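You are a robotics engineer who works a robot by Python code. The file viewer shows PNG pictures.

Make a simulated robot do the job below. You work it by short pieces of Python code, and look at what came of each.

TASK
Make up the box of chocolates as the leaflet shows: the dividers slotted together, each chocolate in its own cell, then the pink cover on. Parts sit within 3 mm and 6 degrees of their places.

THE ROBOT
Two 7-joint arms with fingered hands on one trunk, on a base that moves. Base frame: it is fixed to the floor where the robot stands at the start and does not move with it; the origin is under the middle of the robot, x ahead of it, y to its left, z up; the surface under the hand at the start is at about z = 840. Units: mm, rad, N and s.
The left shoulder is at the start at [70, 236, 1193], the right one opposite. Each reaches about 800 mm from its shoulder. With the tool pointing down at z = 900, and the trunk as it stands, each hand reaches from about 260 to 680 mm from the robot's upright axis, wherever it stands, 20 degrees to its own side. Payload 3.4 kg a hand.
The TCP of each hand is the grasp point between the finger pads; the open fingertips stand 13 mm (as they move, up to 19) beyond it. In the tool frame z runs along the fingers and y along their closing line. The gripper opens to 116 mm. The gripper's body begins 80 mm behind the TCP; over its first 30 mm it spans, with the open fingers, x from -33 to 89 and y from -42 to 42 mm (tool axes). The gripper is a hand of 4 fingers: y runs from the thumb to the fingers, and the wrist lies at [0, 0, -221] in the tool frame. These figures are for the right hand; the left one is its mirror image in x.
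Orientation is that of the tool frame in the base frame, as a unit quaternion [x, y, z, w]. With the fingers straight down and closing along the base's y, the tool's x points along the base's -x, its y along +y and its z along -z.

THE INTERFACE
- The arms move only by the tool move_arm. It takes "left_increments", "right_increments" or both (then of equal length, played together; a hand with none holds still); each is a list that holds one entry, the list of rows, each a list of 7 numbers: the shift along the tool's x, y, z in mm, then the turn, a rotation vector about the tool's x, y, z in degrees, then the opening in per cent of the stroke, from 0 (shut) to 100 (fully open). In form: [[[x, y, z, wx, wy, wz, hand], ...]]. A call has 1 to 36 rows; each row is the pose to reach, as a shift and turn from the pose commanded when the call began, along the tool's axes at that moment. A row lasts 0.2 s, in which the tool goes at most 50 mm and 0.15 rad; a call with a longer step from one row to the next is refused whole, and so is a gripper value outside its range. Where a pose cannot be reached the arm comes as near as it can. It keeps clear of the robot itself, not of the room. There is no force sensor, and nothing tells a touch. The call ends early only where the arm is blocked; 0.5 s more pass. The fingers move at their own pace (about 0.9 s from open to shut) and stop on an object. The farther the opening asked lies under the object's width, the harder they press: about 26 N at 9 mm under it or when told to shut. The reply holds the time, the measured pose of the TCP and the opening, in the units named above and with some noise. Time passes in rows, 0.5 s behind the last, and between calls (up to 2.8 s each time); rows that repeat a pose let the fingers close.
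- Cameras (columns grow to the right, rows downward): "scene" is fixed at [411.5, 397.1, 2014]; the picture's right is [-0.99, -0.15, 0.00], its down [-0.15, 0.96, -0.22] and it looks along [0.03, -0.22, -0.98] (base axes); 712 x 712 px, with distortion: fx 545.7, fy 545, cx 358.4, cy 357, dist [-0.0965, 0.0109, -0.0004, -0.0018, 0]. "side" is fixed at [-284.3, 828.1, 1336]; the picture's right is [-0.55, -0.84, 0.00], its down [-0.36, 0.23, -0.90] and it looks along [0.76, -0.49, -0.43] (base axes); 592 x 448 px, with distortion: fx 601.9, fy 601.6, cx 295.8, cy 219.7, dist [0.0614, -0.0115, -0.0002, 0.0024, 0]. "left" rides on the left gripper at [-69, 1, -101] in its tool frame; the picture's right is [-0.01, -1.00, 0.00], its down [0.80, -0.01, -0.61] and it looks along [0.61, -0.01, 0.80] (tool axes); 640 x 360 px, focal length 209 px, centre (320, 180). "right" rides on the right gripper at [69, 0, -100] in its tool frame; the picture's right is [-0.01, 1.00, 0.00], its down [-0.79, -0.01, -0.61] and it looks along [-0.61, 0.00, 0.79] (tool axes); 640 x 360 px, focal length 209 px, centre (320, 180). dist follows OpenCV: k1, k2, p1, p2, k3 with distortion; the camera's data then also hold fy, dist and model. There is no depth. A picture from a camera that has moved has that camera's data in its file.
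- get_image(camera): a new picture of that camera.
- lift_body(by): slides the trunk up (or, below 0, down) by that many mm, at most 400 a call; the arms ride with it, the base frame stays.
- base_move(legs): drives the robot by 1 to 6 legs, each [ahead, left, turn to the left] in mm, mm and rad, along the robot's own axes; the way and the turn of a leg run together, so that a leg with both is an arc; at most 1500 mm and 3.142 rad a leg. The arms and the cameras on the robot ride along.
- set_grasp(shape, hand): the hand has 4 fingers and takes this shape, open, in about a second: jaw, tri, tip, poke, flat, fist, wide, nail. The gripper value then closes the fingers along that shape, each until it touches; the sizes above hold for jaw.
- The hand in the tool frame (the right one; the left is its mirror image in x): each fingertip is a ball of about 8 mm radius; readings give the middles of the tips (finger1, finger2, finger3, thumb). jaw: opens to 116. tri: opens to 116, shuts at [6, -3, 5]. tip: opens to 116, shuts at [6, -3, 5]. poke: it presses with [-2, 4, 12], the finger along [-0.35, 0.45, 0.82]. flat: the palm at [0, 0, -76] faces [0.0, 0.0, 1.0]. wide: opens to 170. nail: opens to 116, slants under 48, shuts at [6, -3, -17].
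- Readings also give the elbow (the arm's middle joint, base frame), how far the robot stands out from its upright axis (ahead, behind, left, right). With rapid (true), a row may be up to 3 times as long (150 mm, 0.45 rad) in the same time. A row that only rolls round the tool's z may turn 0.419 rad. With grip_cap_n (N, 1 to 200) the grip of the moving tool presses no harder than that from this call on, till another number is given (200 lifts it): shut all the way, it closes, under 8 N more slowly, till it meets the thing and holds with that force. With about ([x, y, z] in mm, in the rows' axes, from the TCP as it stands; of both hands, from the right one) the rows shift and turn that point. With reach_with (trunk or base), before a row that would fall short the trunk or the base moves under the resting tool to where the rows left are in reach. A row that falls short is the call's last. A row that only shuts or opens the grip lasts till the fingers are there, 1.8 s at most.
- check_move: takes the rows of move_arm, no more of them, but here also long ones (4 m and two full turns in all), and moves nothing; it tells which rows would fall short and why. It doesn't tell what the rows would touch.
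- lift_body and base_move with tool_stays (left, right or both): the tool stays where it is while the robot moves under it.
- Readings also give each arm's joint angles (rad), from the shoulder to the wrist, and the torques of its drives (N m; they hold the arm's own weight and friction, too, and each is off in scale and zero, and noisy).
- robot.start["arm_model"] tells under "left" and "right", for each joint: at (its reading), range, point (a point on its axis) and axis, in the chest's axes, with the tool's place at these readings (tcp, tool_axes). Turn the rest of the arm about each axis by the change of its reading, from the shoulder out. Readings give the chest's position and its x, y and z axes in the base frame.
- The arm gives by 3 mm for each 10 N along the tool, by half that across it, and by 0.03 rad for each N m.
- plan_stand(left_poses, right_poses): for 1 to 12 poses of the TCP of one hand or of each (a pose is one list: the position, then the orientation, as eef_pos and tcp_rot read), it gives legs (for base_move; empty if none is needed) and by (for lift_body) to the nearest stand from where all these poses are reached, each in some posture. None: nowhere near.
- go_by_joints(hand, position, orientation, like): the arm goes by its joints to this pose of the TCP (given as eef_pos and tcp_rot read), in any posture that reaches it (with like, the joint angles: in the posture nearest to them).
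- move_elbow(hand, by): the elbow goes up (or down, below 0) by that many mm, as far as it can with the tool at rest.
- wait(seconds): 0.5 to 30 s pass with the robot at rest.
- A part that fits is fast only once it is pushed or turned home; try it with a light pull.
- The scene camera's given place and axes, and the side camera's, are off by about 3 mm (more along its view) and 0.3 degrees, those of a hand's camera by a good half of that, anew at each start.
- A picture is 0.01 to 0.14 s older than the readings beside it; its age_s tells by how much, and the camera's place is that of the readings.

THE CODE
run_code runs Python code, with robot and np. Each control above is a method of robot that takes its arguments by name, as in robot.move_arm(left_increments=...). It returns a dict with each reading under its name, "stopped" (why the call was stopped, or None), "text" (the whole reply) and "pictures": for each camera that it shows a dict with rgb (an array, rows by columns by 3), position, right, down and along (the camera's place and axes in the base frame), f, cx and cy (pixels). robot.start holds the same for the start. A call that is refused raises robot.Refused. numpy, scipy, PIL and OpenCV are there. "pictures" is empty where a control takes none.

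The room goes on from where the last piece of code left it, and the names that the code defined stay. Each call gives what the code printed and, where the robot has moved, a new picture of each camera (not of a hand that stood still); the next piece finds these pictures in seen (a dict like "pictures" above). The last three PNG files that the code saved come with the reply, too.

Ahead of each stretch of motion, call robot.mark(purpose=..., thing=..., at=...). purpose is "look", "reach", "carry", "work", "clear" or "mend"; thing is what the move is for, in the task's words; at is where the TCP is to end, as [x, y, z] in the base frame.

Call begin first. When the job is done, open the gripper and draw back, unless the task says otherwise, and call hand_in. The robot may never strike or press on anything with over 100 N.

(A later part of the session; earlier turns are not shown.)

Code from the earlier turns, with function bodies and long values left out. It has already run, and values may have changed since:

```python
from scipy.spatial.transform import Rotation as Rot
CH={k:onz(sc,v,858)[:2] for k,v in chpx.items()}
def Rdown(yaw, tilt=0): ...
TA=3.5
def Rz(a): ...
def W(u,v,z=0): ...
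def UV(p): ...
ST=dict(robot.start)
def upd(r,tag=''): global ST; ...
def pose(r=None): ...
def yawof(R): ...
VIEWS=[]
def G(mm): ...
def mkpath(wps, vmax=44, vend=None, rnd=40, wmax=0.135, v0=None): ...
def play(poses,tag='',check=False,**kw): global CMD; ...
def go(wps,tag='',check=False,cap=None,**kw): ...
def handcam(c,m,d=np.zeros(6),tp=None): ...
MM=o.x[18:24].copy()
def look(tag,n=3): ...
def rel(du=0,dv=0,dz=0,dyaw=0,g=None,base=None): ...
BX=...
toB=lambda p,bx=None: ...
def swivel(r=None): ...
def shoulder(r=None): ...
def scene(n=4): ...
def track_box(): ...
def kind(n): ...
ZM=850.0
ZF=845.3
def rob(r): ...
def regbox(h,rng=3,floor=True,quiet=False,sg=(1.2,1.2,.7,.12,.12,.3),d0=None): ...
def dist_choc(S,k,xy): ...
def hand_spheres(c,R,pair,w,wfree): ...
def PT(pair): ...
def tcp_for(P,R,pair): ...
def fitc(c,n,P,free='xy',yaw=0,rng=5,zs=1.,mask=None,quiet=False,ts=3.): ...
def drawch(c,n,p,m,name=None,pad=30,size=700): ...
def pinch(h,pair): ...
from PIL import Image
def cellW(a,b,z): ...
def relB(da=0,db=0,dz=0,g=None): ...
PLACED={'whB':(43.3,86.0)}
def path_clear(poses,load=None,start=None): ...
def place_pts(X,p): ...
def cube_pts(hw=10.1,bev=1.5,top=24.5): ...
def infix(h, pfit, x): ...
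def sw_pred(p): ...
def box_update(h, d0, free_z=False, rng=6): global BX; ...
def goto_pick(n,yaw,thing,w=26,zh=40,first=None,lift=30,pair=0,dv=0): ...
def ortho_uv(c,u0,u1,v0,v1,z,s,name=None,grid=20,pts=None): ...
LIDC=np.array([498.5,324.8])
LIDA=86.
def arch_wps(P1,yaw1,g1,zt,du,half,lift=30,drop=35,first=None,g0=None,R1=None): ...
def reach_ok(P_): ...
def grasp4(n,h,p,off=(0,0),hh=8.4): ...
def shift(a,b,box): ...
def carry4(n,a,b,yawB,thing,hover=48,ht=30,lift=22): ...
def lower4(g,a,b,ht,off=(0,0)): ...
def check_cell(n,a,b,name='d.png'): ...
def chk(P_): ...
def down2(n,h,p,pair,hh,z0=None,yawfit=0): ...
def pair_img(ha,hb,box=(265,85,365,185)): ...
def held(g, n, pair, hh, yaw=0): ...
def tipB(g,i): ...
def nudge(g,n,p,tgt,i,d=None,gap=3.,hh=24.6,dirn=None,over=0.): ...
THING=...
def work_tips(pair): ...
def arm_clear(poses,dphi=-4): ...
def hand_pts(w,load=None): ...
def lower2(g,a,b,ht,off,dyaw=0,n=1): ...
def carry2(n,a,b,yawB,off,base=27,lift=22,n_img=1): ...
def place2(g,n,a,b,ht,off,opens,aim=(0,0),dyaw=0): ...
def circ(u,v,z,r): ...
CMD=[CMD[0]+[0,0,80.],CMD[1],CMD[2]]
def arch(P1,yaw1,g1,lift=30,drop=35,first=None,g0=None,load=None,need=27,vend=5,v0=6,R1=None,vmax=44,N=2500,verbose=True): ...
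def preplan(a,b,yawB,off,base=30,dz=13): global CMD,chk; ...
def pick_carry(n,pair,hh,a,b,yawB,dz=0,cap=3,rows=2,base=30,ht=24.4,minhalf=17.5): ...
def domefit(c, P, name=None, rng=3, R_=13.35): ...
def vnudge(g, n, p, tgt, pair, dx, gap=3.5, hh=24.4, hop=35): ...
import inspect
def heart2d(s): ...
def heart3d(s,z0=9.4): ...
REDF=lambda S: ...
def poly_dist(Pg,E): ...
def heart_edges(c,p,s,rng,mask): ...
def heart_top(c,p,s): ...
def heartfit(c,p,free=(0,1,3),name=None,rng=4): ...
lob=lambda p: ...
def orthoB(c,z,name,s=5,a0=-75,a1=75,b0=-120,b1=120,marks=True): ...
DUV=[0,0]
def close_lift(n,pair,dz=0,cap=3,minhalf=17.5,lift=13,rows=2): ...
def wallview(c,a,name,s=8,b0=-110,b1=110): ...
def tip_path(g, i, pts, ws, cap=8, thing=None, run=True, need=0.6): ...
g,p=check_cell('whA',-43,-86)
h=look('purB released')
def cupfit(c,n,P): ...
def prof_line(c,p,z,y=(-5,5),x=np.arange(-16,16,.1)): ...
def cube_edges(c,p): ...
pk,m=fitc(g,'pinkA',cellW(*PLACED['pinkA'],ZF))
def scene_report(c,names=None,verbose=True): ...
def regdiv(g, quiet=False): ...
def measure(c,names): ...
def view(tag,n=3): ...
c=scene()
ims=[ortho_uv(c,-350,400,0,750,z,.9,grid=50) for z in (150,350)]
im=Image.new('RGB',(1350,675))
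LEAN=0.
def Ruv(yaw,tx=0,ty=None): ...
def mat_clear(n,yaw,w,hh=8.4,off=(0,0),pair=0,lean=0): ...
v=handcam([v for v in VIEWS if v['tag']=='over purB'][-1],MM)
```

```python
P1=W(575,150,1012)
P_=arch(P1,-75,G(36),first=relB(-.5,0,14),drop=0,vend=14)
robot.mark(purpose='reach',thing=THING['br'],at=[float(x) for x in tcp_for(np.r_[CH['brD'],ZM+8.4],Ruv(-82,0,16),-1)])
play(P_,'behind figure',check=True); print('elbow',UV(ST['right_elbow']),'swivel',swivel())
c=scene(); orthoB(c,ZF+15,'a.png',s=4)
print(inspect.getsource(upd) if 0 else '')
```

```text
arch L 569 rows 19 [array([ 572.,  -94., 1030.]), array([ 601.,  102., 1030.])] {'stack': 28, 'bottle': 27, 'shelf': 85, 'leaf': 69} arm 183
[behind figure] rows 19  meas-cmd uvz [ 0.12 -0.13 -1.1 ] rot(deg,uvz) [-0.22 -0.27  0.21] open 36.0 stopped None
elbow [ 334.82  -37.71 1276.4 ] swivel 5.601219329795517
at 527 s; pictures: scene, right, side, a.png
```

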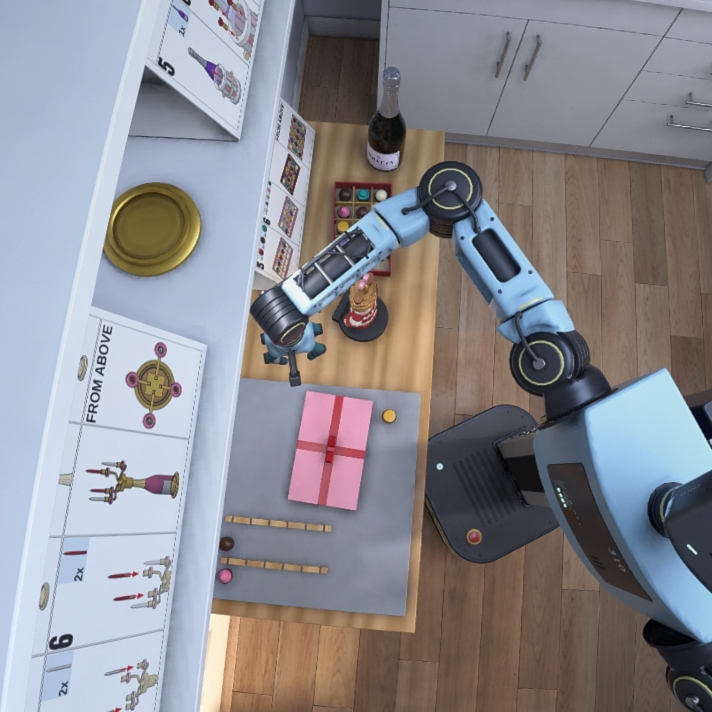

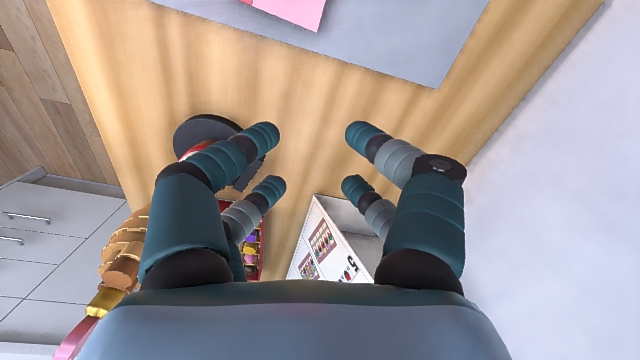

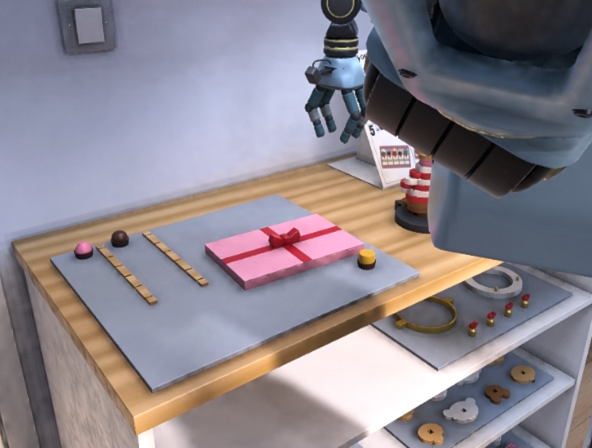

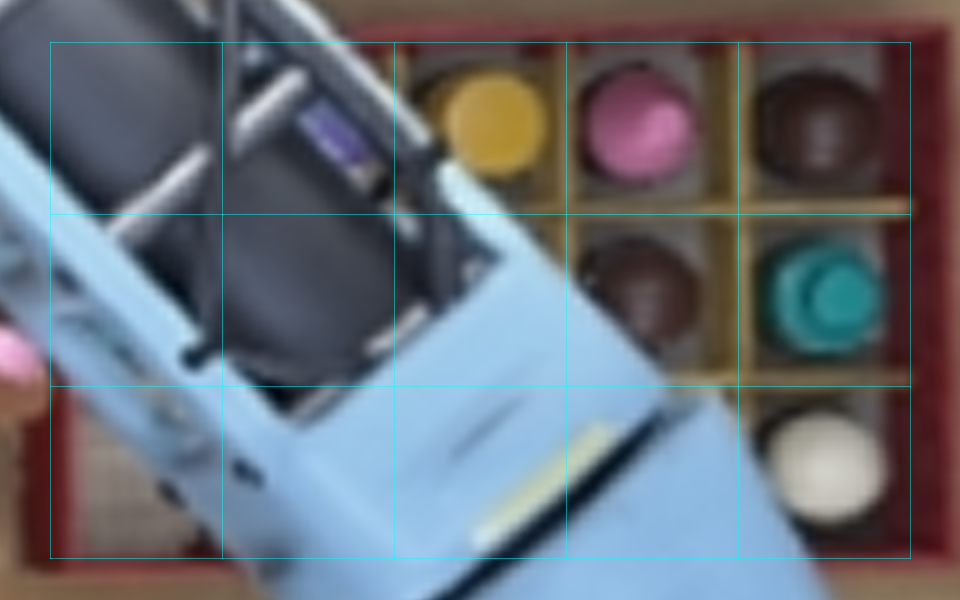

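```python
print([k for k in ST.keys()]); print(ST['text'][880:1500])
S0=dict(ST); C0=list(CMD)
r=robot.base_move(legs=[[0,0,0.524]]); upd(r,'base'); print(r['stopped']); print(r['text'][880:1500])
p,R=pose(); print(UV(p),yawof(R),UV(shoulder()))
```

```text
['stopped', 'text', 'time', 'left_eef_pos', 'left_tcp_rot', 'left_opening', 'left_shape', 'left_fingertips', 'left_joint angles', 'left_joint torques', 'left_elbow', 'right_eef_pos', 'right_tcp_rot', 'right_opening', 'right_shape', 'right_fingertips', 'right_joint angles', 'right_joint torques', 'right_elbow', "right joints allow a turn about the tool's z of", 'trunk travel left (down, up)', 'robot x, y, heading', 'stands out', 'chest position', 'chest axes', 'pictures', 'cmd']
80.0, 160.0]
robot x, y, heading: [-24.7, 361.1, 0.582]
stands out: [455.0, 263.0, 549.0, 567.0]
chest position: [-20.6, 361.1, 1274.8]
chest axes: [[0.8327, 0.5538, -0.0013], [-0.5538, 0.8327, 0.0001], [0.0012, 0.0006, 1.0]]
None
nds out: [456.0, 263.0, 549.0, 567.0]
chest position: [-20.7, 361.6, 1274.8]
chest axes: [[0.4459, 0.8951, -0.0015], [-0.8951, 0.4459, 0.0004], [0.001, 0.0011, 1.0]]
[ 604.54  462.16 1011.2 ] -44.974581906528975 [ 241.3   301.73 1274.6 ]
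at 529 s; pictures: scene, right, left, side
```

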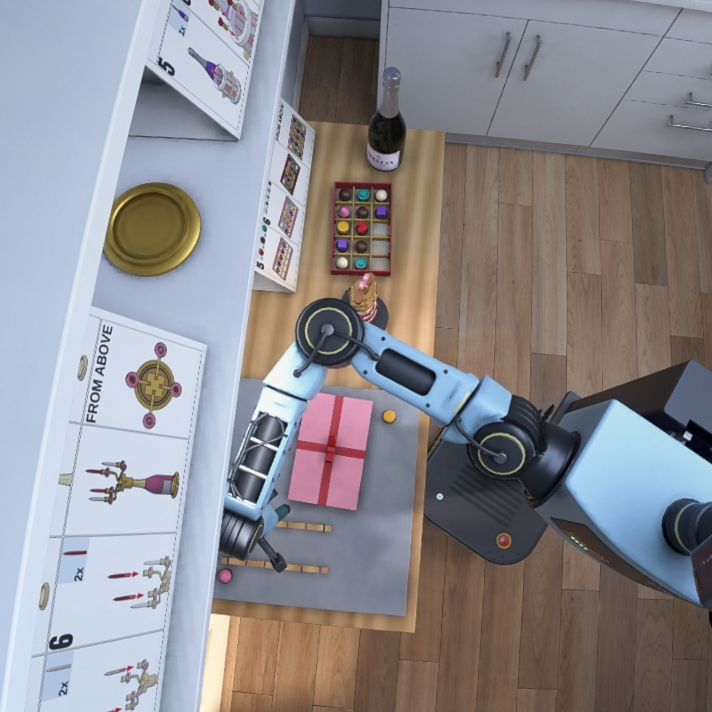

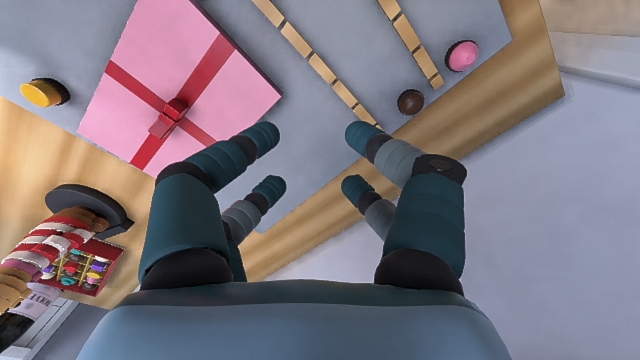

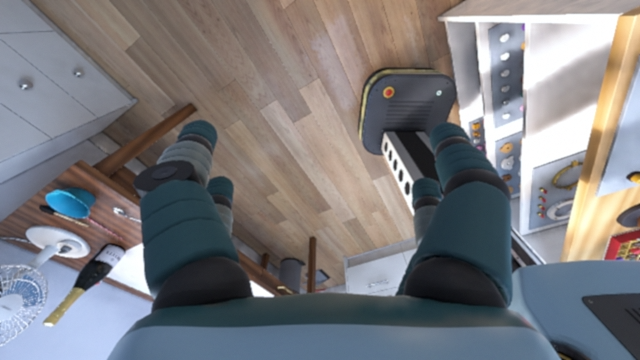

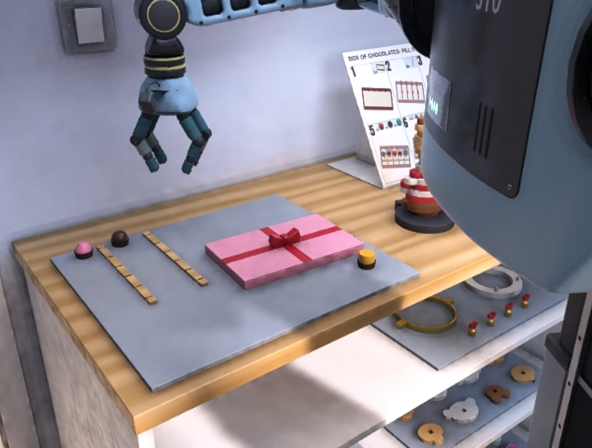

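```python
def rebase(S0,C0):
    global CMD
    x0,y0,t0=S0['robot x, y, heading']; x1,y1,t1=ST['robot x, y, heading']; Q=Rz(np.degrees(t1-t0))
    CMD=[Q@(C0[0]-[x0,y0,0])+[x1,y1,0],Q@C0[1],C0[2]]; p,R=pose()
    print('base',ST['robot x, y, heading'],'meas-cmd',UV(p-CMD[0]),np.degrees(Rot.from_matrix(R@CMD[1].T).as_rotvec()))
rebase(S0,C0)
print(BX); BX_old=BX.copy(); c=scene(); scene_report(c,[k for k in PLACED if k!='heart']); orthoB(c,ZF+15,'a.png',s=4)
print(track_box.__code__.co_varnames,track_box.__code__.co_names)
```

```text
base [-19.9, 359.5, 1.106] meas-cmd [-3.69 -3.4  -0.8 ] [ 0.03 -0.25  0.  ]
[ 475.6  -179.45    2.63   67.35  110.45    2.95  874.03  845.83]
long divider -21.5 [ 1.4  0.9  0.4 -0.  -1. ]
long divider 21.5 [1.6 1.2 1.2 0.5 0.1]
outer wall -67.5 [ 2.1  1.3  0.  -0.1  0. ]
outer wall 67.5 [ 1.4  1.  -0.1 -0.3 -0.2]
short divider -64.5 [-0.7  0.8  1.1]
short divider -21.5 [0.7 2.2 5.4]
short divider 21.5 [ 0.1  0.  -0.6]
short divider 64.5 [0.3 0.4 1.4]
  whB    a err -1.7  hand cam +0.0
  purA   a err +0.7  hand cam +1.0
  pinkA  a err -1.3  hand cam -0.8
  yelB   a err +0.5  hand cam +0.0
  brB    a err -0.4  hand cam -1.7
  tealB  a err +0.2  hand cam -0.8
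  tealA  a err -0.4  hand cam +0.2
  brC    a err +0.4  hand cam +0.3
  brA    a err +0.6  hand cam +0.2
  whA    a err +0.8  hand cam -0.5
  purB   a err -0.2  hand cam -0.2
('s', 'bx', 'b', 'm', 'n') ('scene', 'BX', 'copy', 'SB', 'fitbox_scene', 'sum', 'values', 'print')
at 529 s; pictures: a.png
```

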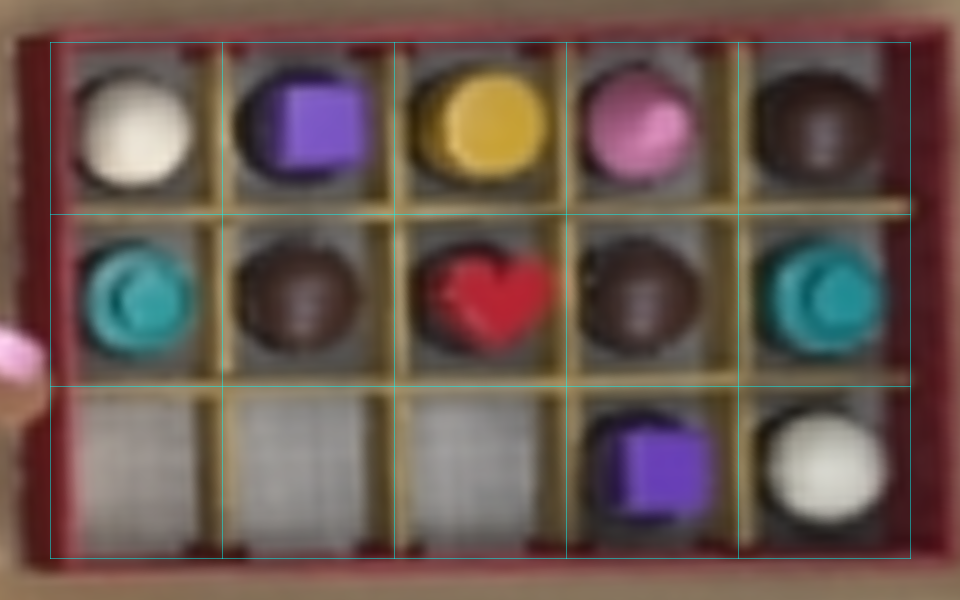

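```python
Q=Rz(29.88); p,R=pose(); CMD=[p+[0,0,1.],Q@C0[1],C0[2]]
track_box(); print(BX)
LEAN=16.
Rg=Ruv(-82); P1=tcp_for(np.r_[CH['brD'],ZM+42]+W(0,1,0),Rg,-1)
P_=mkpath([(P1+[0,0,45],Rg,G(36)),(P1,Rg,G(36))],rnd=40,v0=10,vend=5); print(len(P_),reach_ok(P_),path_clear(P_,None))
play(P_,'to brD',check=True); print('swivel',swivel(),UV(ST['right_elbow']))
h=look('over brD'); p,m=fitc(h,'brD',np.r_[CH['brD'],ZM],'xy',rng=7); drawch(h,'brD',p,m,'e.png')
```

```text
box by scene [ 475.56 -179.32    2.69] was [ 475.6  -179.45    2.63] n 214
[ 475.6  -179.45    2.63   67.35  110.45    2.95  874.03  845.83]
12 (np.float64(404.54613089682596), np.float64(521.5860935758892)) {'stack': 373, 'bottle': 763, 'shelf': 104, 'leaf': 999}
[to brD] rows 12  meas-cmd uvz [ 1.18 -1.02 -0.56] rot(deg,uvz) [-0.21 -0.28  0.35] open 36.4 stopped None
swivel 0.18414622743289236 [ 504.36  272.22 1200.6 ]
   look over brD tool uvz [692.34 550.76 900.6 ] yaw -81.57 lean [-2.07 15.4 ] -cmd [ 1.26 -1.72 -0.96]
   fitc brD uvz [694.21 535.16 850.  ] yaw -3.5 tilt [0. 0.] bias [-0.16  0.  ] n [31] res 0.22
at 532 s; pictures: scene, right, side, e.png
```

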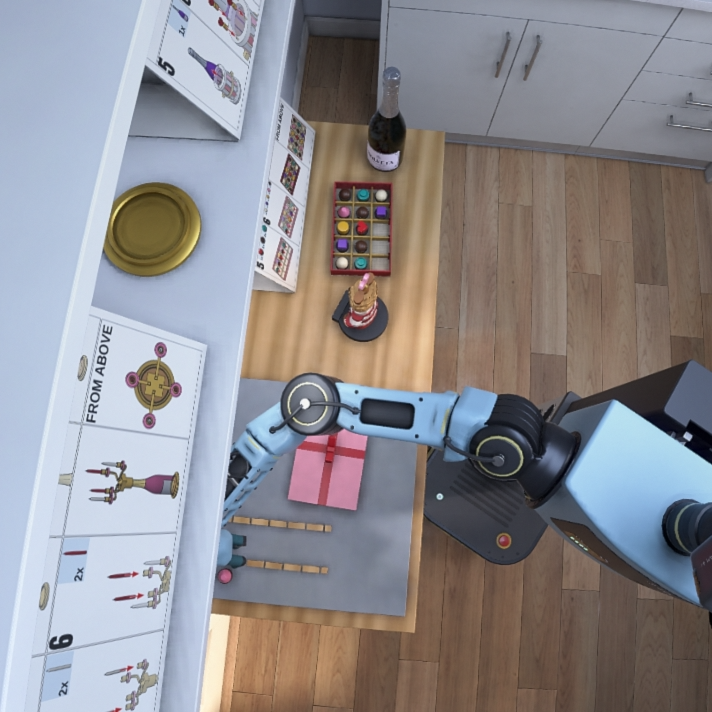

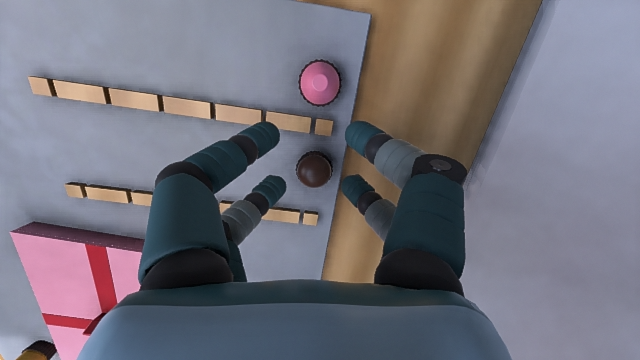

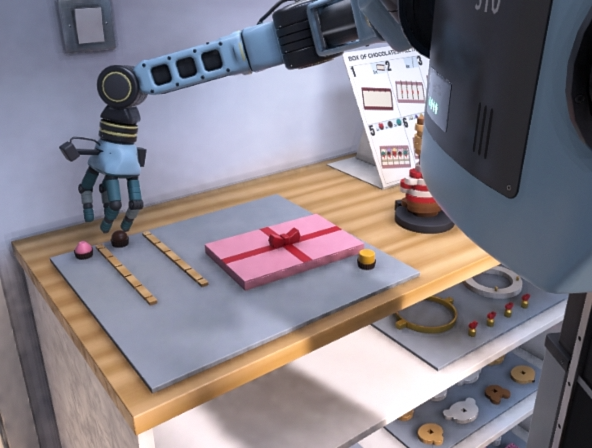

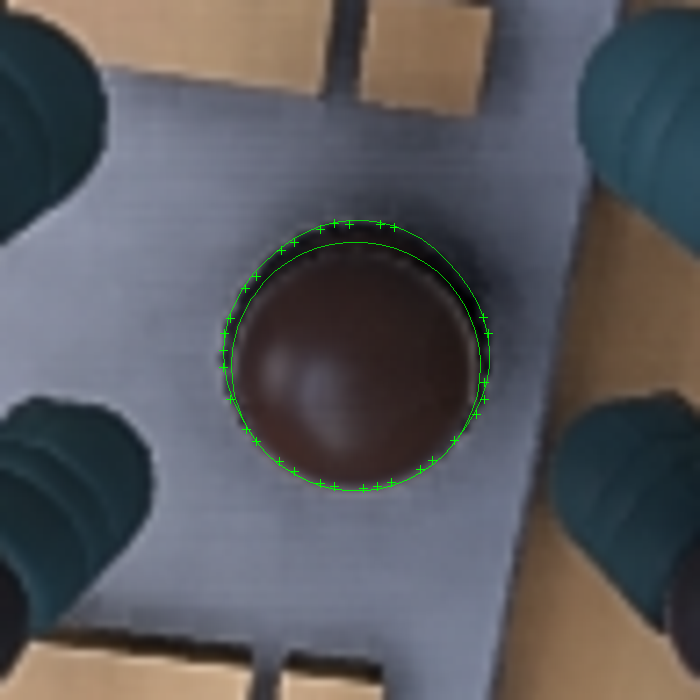

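```python
pp,m=fitc(h,'pinkB',np.r_[CH['pinkB'],ZM],'xy',rng=7); CH['pinkB']=pp[:2].copy()
h,p2,o=down2('brD',h,p,-1,8.8)
print('offset uvz',UV(np.r_[p2[:2],ZM+8.4]-pinch(h,-1)))
```

```text
fitc pinkB uvz [690.02 598.69 850.  ] yaw -3.5 tilt [0. 0.] bias [-0.03  0.23] n [36, 36] res 0.16
[down] rows 4  meas-cmd uvz [1.5  0.67 0.76] rot(deg,uvz) [-0.21 -0.28  0.35] open 36.4 stopped None
   look brD at grip tool uvz [691.18 553.75 869.77] yaw -81.59 lean [-2.12 15.36] -cmd [0.94 0.01 0.53]
   fitc brD uvz [694.46 535.4  850.  ] yaw -3.5 tilt [0. 0.] bias [-0.03  0.  ] n [22] res 0.24
   offset in tool [-1.91  0.35  1.02] tips h 10.3 by readings 10.5
offset uvz [ 0.58 -1.49 -1.9 ]
at 533 s; pictures: scene, right, side, d.png
```

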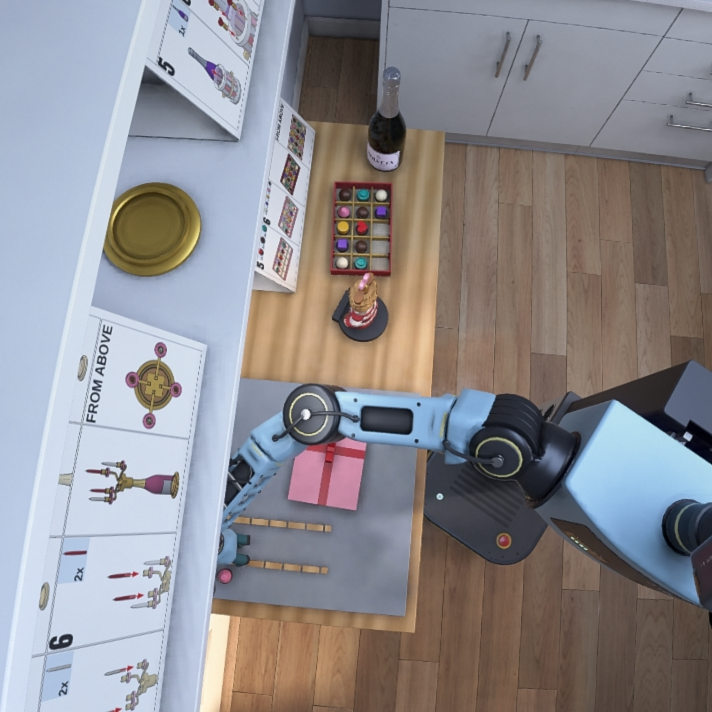

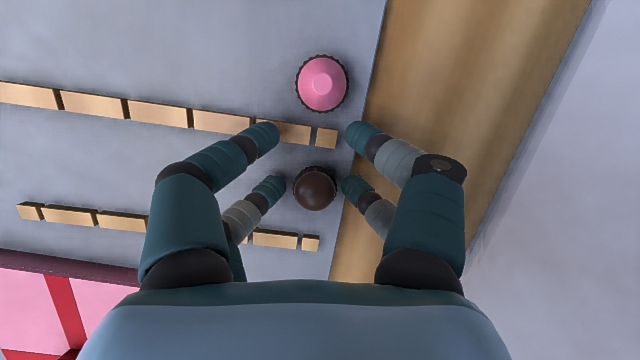

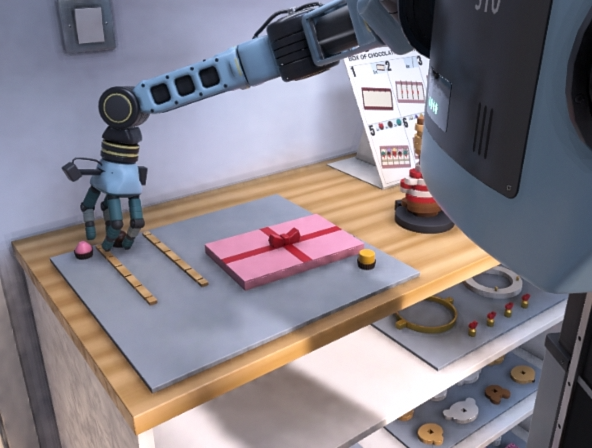

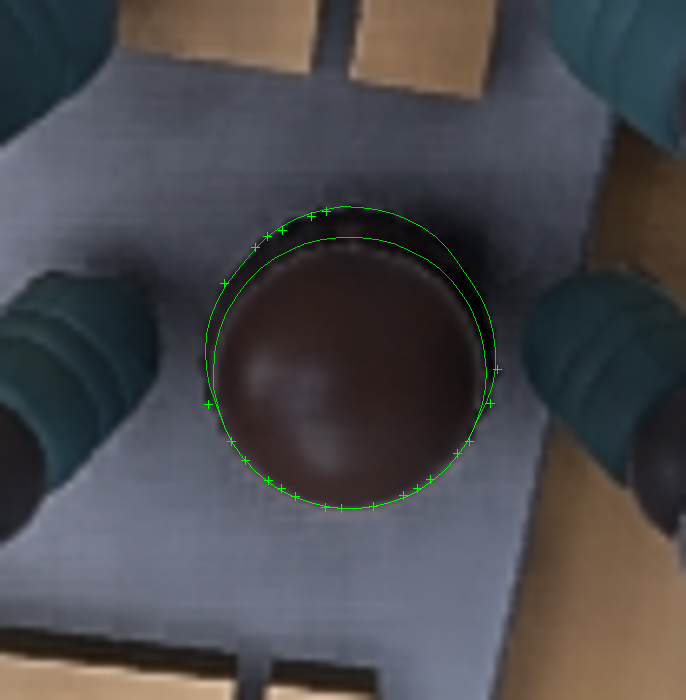

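```python
def pick_carry(n,pair,hh,a,b,yawB,dz=0,cap=3,rows=2,base=30,ht=24.4,minhalf=17.5):
    Rb=Ruv(BX[2]+yawB); off=PT(pair)+Rb.T@[0,0,-hh]; P_=preplan(a,b,yawB,off,base,13+dz)
    robot.mark(purpose='carry',thing=THING[n[:2]],at=[float(x) for x in cellW(a,b,ZF+ht)-Rb@PT(pair)])
    h=close_lift(n,pair,dz=dz,cap=cap,rows=rows,minhalf=minhalf)
    o=held(h,n,pair,hh)
    play(P_,'to box'); print('  ',ST['time'],ST['right_fingertips'],'swivel %.0f'%swivel(),'elbow',UV(ST['right_elbow']))
    h1=look(n+' over cell',2); g=regbox(h1); pair_img(h,h1,(265,85,365,185) if pair==1 else (265,130,365,230)); return h,g,o
play([rel(.5,-1.4,-1.7)],'centre')
h=look('brD centred'); p2,m=fitc(h,'brD',p2[:3],'xy'); e=UV(np.r_[p2[:2],ZM+8.4]-pinch(h,-1)); print('offset uvz',e)
assert abs(e[1])<1.3 and abs(e[2])<1.3
DUV[:]=[e[0]*.7,e[1]*.7]
h,g,o=pick_carry('brD',-1,8.4,-43,86,0,dz=e[2]*.7,base=44,ht=38.2)
gd=regdiv(g); o2=held(gd,'brD',-1,8.4); print(o,o2)
```

```text
[centre] rows 1  meas-cmd uvz [ 0.5  -1.21  1.06] rot(deg,uvz) [-0.38 -0.28  0.26] open 36.4 stopped None
   look brD centred tool uvz [691.12 551.3  867.52] yaw -81.64 lean [-2.11 15.28] -cmd [ 0.39 -1.04 -0.02]
   fitc brD uvz [693.69 535.53 850.  ] yaw -3.5 tilt [0. 0.] bias [-0.12  0.  ] n [23] res 0.20
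offset uvz [-0.13  1.1   0.33]
   arch L 884 rows 30 [array([ 619.,  132., 1006.]), array([ 578.,  -63., 1006.])] {'stack': 27, 'bottle': 196, 'shelf': 103, 'leaf': 56} arm 130
[close] rows 2  meas-cmd uvz [ 1.21 -0.02  0.93] rot(deg,uvz) [-0.38 -0.28  0.26] open 6.2 stopped None
   539.8 [[18.7, 7.3, 6.0], [-19.1, 19.3, 5.9], [-18.8, -23.2, 5.2], [19.3, -5.4, 3.9]]
   look brD closed tool uvz [691.64 552.35 868.  ] yaw -81.64 lean [-2.08 15.24] -cmd [ 0.99 -0.76  0.23]
[lift] rows 3  meas-cmd uvz [ 0.11  0.05 -2.17] rot(deg,uvz) [-0.3  -0.35  0.25] open 5.9 stopped None
   541.7 [[18.7, 7.3, 6.0], [-19.1, 20.0, 5.3], [-19.1, -22.4, 4.5], [19.3, -5.4, 3.9]]
   look brD lifted tool uvz [690.81 552.98 878.91] yaw -81.58 lean [-2.02 15.34] -cmd [ 0.16 -0.13 -1.86]
   shift [0.35 0.06] 0.96
   held [-20.46  -1.63  12.81] n [21] in box [248.67 705.47 861.05]
[to box] rows 30  meas-cmd uvz [ 2.5  -2.57 -2.26] rot(deg,uvz) [ 0.1  -0.34  0.34] open 5.8 stopped None
   550.3 [[18.7, 7.3, 6.0], [-19.1, 20.0, 5.3], [-19.1, -22.4, 4.5], [19.3, -5.4, 3.9]] swivel 63 elbow [ 308.68   44.34 1335.7 ]
   look brD over cell tool uvz [414.43 -97.91 905.15] yaw 2.98 lean [-15.41  -0.77] -cmd [ 2.73 -2.61 -2.62]
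   reg d [ 0.92  0.59 -0.25  0.07  0.04 -0.35] n 109 37 sd [0.26 0.28 0.29] | tool in box [-56.42  84.82 904.89] yaw 0.03 lean [-15.44  -0.61]
   regdiv d [ 0.53  0.48 -1.32  0.03  0.   -0.39] n 15 14 res 0.08 | tool in box [-56.81  84.72 903.82]
   held [-20.83  -1.19  12.71] n [13] in box [-40.16  83.54 885.97]
[-20.46  -1.63  12.81] [-20.83  -1.19  12.71]
at 550 s; pictures: scene, right, side, d.png
```

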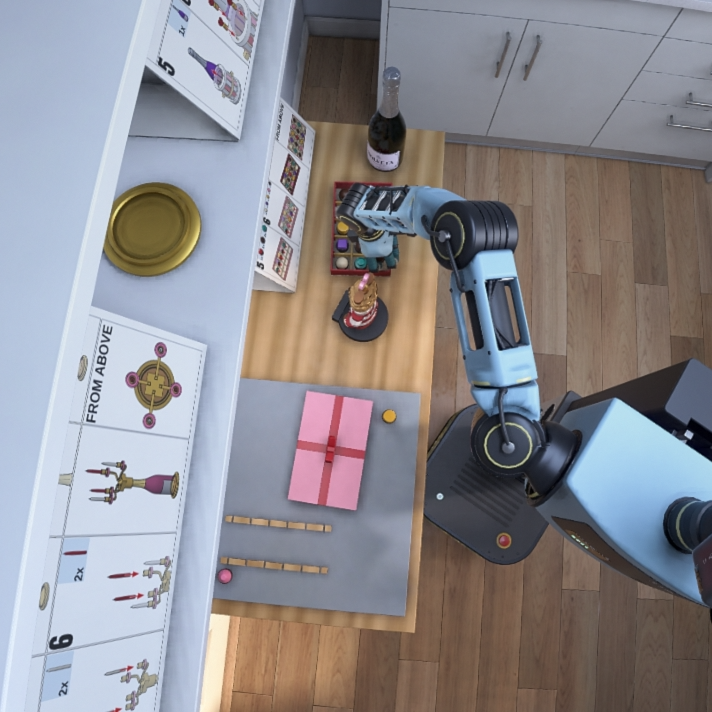

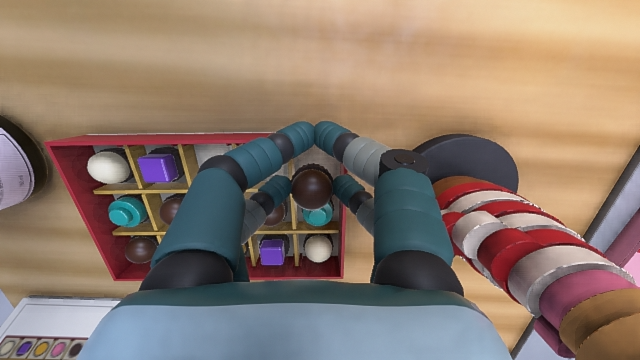

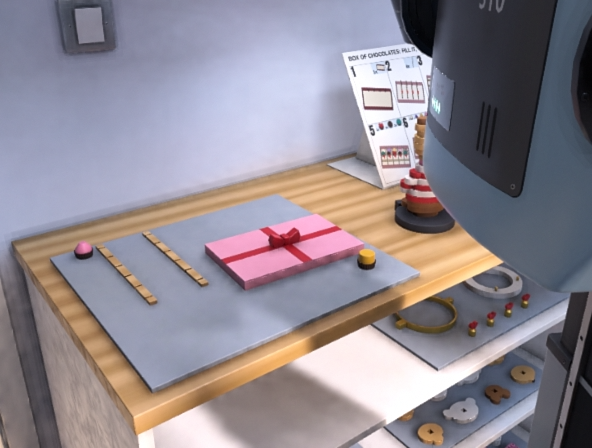

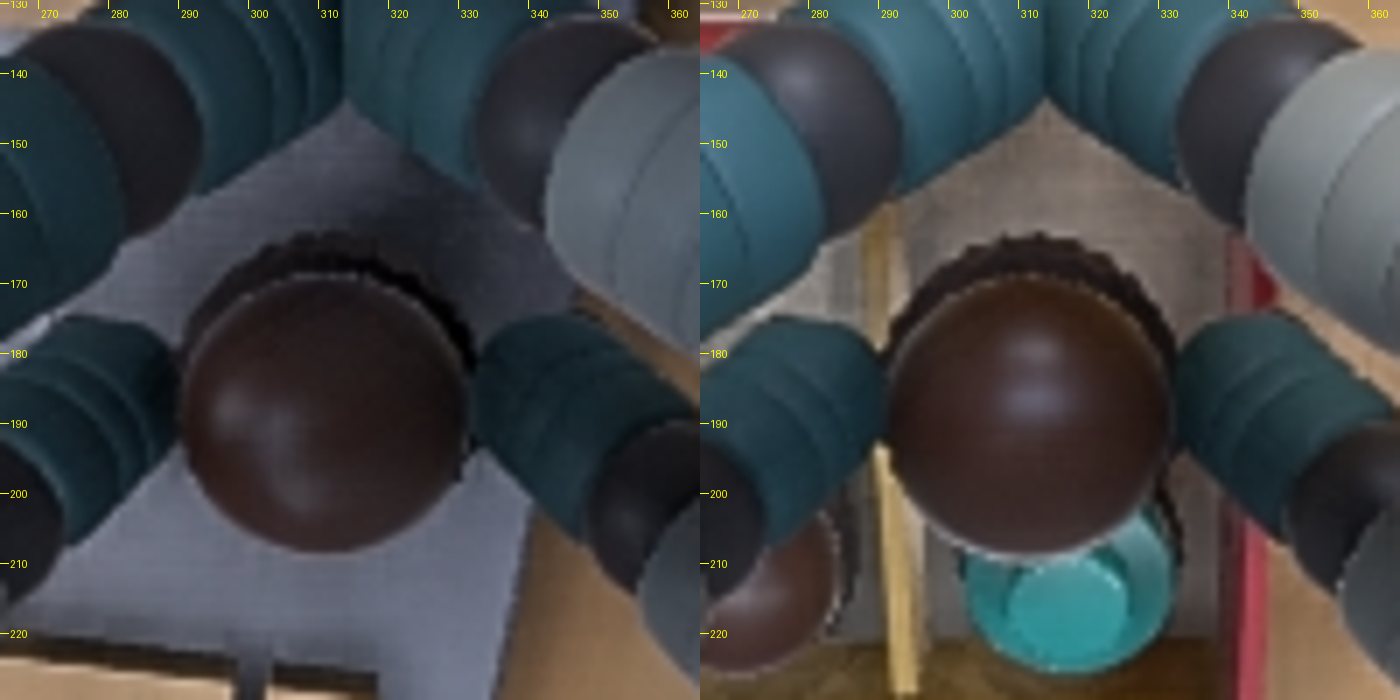

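```python
def lower3(g,gd,a,b,ht,off,pair=-1,k=(1,1)):
    pt,R=gd['tool']; c=toB(pt+R@off); hz=pinch(g,pair)[2]-.3-ZF
    go([relB((a-c[0])*k[0],(b-c[1])*k[1],ht-hz)],'down',vend=4)
    g,gd=view('low',2); pt,R=gd['tool']; c=toB(pt+R@off); print('   centre',c[:2],'base %.1f'%(c[2]-ZF),'tips h %.1f / %.1f'%(pinch(g,pair)[2]-.3-ZF,pinch(gd,pair)[2]-.3-ZF)); return g,gd,c
def release(n,w):
    robot.mark(purpose='clear',thing=THING[n[:2]],at=[float(x) for x in CMD[0]])
    play([(CMD[0],CMD[1],G(x)) for x in w],'open'); print('  ',ST['time'],ST['right_fingertips'])
o2=np.array([-20.7,-1.2,12.7])
g,gd,c_=lower3(g,gd,-42.2,84.8,37.8,o2,k=(.8,.6))
assert abs(c_[0]+42.2)<1.6 and abs(c_[1]-85)<1.6 and pinch(g,-1)[2]-.3-ZF>37
release('brD',(36,))
PLACED['brD']=(-43,86); g,gd=view('brD released'); p=domefit(gd,cellW(-43,86,ZF),'e.png',rng=6); orthoB(gd,ZF+15,'a.png',s=5)
```

```text
[down] rows 3  meas-cmd uvz [ 2.09 -1.04 -2.63] rot(deg,uvz) [ 0.1  -0.34  0.34] open 5.8 stopped None
   look low tool uvz [413.11 -95.55 892.86] yaw 2.92 lean [-15.39  -0.77] -cmd [ 2.97 -0.94 -2.87]
   regdiv d [-0.13  0.07 -1.46  0.02  0.01 -0.31] n 15 10 res 0.11 | tool in box [-58.69  86.76 891.4 ]
   centre [-42.17  85.56] base 28.3 tips h 37.2 / 36.3
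[open] rows 1  meas-cmd uvz [ 2.59 -0.97 -2.23] rot(deg,uvz) [ 0.1  -0.34  0.34] open 36.2 stopped None
   552.4 [[19.1, 26.3, 4.1], [-19.2, 26.4, 5.1], [-18.8, -26.1, 4.8], [18.9, -25.9, 4.0]]
   look brD released tool uvz [413.81 -95.75 893.54] yaw 2.94 lean [-15.48  -0.79] -cmd [ 3.67 -1.15 -2.19]
   regdiv d [-0.03  0.42 -1.61  0.02  0.03 -0.41] n 16 10 res 0.13 | tool in box [-57.89  86.87 891.93]
   domefit [-41.07  86.27] n 34
at 552 s; pictures: scene, right, side, e.png, a.png
```

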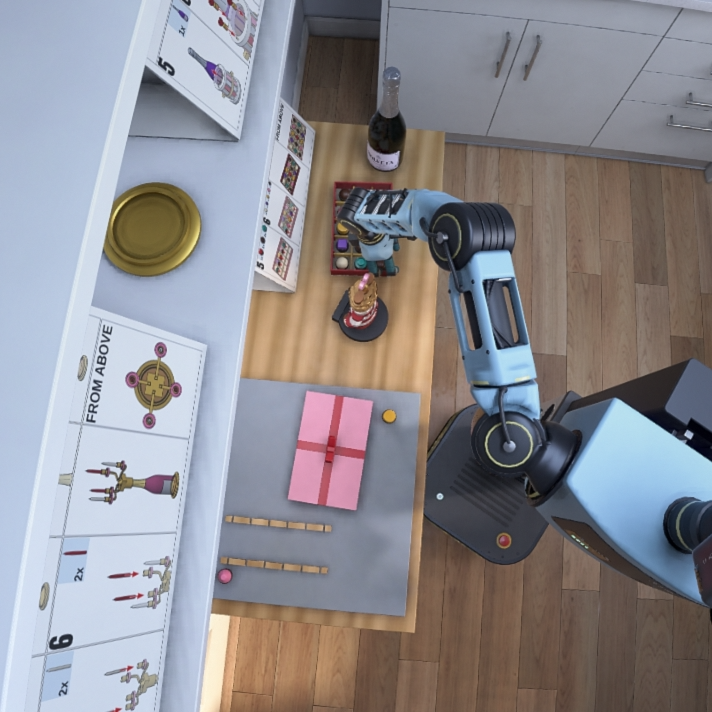

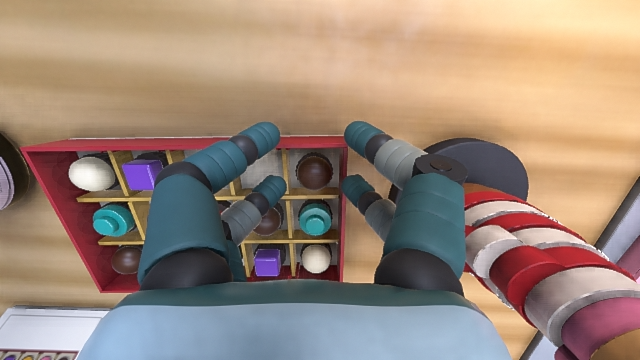

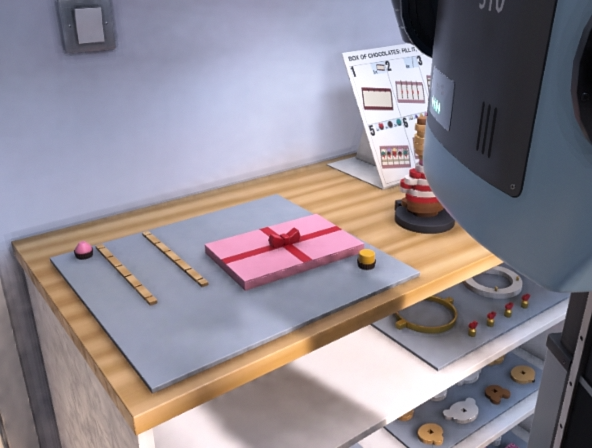

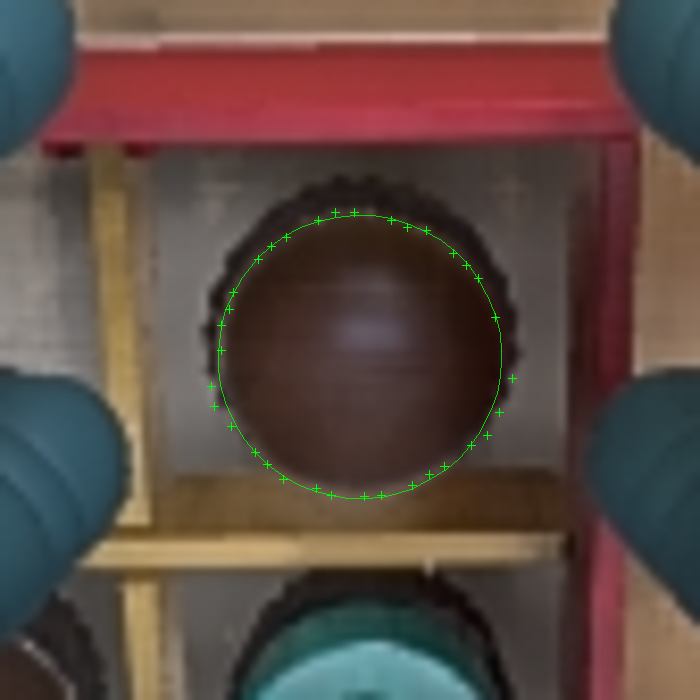

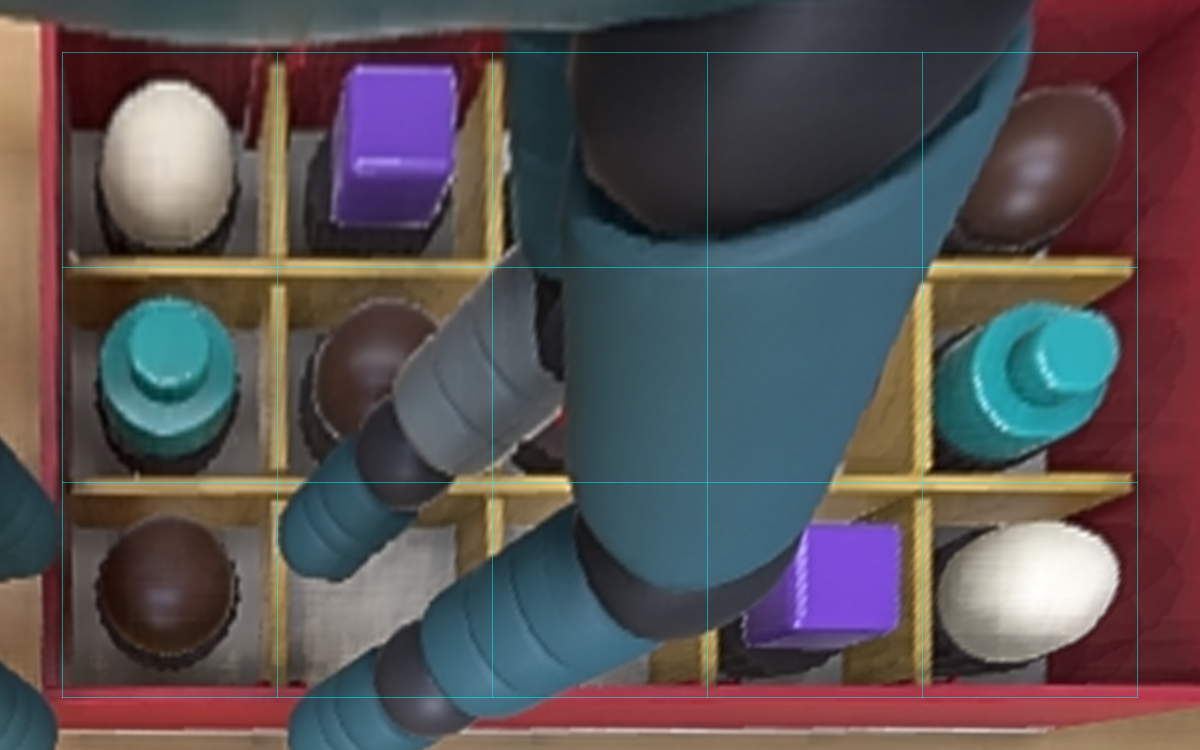

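```python
PLACED['brD']=(-41.1,86.3)
r=measure(gd,['whB','purA','tealA','brC','whA','purB','tealB','brB'])
def sw_pred(p): return np.interp(UV(p)[1],[-100,200,520],[45,5,0])
h=goto_pick('pinkB',-88,THING['pi'],36,zh=42,pair=-1,first=relB(0,-1,14))
p,m=fitc(h,'pinkB',np.r_[CH['pinkB'],ZM],'xy'); drawch(h,'pinkB',p,m,'e.png')
assert np.linalg.norm(p[:2]-CH['pinkB'])<4
h,p2,o=down2('pinkB',h,p,-1,8.2); e=UV(np.r_[p2[:2],ZM+8.4]-pinch(h,-1)); print('offset uvz',e)
c=scene(); scene_report(c,['brD','brC','whA','purB'])
```

```text
fitc whB uvz [514.07 -91.16 845.3 ] yaw -3.5 tilt [0. 0.] bias [ 0.01 -0.39] n [6, 36] res 0.16
== whB [42.5 86.4] err [-0.5  0.4]
   cubefit uvz [ 518.58 -135.76  845.3 ] yaw 1.5 hw [10.1] n 45 res 0.24
== purA [43.4 41.7] err [ 0.4 -1.3]
   fitc tealA uvz [471.44 -93.11 845.3 ] yaw -3.5 tilt [0. 0.] bias [ 0.04 -0.07] n [9, 35] res 0.16
== tealA [-0.2 86.4] err [-0.2  0.4]
   domefit [ 0.56 43.  ] n 19
== brC [ 0.6 43. ] err [ 0.6 -0. ]
   fitc whA uvz [ 436.55 -267.08  845.3 ] yaw -3.5 tilt [0. 0.] bias [ 0.03 -0.63] n [2, 34] res 0.25
== whA [-43.  -85.7] err [-0.   0.3]
   cubefit uvz [ 434.52 -223.23  845.3 ] yaw 1.1 hw [10.1] n 45 res 0.16
== purB [-43.2 -41.8] err [-0.2  1.2]
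   fitc tealB uvz [ 478.57 -264.23  845.3 ] yaw -3.5 tilt [0. 0.] bias [ 0.02 -0.18] n [3, 36] res 0.15
== tealB [ -0.9 -84.8] err [-0.9  1.2]
   domefit [ 40.79 -85.98] n 19
== brB [ 40.8 -86. ] err [-2.2  0. ]
   arch L 979 rows 34 [array([ 541.,  -97., 1024.]), array([ 585.,  139., 1024.])] {'stack': 23, 'bottle': 179, 'shelf': 86, 'leaf': 93} arm 131
[to pinkB] rows 34  meas-cmd uvz [ 0.6  -0.29 -0.06] rot(deg,uvz) [ 0.03 -0.22  0.12] open 37.1 stopped None
   swivel -26 elbow [ 487.  326. 1152.] stack dist at grip 328
   look over pinkB tool uvz [690.49 615.74 901.11] yaw -87.89 lean [-0.39 15.86] -cmd [ 0.77 -0.96 -0.46]
   fitc pinkB uvz [689.23 598.87 850.  ] yaw -3.5 tilt [0. 0.] bias [0.15 0.42] n [22, 36] res 0.16
[down] rows 4  meas-cmd uvz [ 1.8  -1.96 -0.44] rot(deg,uvz) [ 0.19 -0.2  -0.04] open 37.1 stopped None
   look pinkB at grip tool uvz [689.04 614.71 867.05] yaw -88.01 lean [-0.37 15.95] -cmd [ 1.42 -2.11 -1.19]
   fitc pinkB uvz [689.97 598.02 850.  ] yaw -3.5 tilt [0. 0.] bias [0.14 0.56] n [12, 35] res 0.25
   offset in tool [ 0.49  0.14 -0.66] tips h 7.4 by readings 8.2
offset uvz [0.13 0.29 0.97]
long divider -21.5 [ 1.3  0.9  0.4 -0.1 -0.9]
long divider 21.5 [1.6 1.2 1.2 0.5 0.2]
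outer wall -67.5 [ 2.1  1.5  0.1 -0.1  0.1]
outer wall 67.5 [ 1.2  0.8  0.  -0.9 -0.5]
short divider -64.5 [-0.7  0.6  1.1]
short divider -21.5 [0.5 2.  5.5]
short divider 21.5 [ 0.1  0.1 -0.6]
short divider 64.5 [0.7 0.4 1.3]
  brC    a err +0.5  hand cam +0.3
  whA    a err +0.9  hand cam -0.5
  purB   a err -0.2  hand cam -0.2
  brD    a err +1.6  hand cam +1.9
at 562 s; pictures: scene, right, side, e.png, d.png
```

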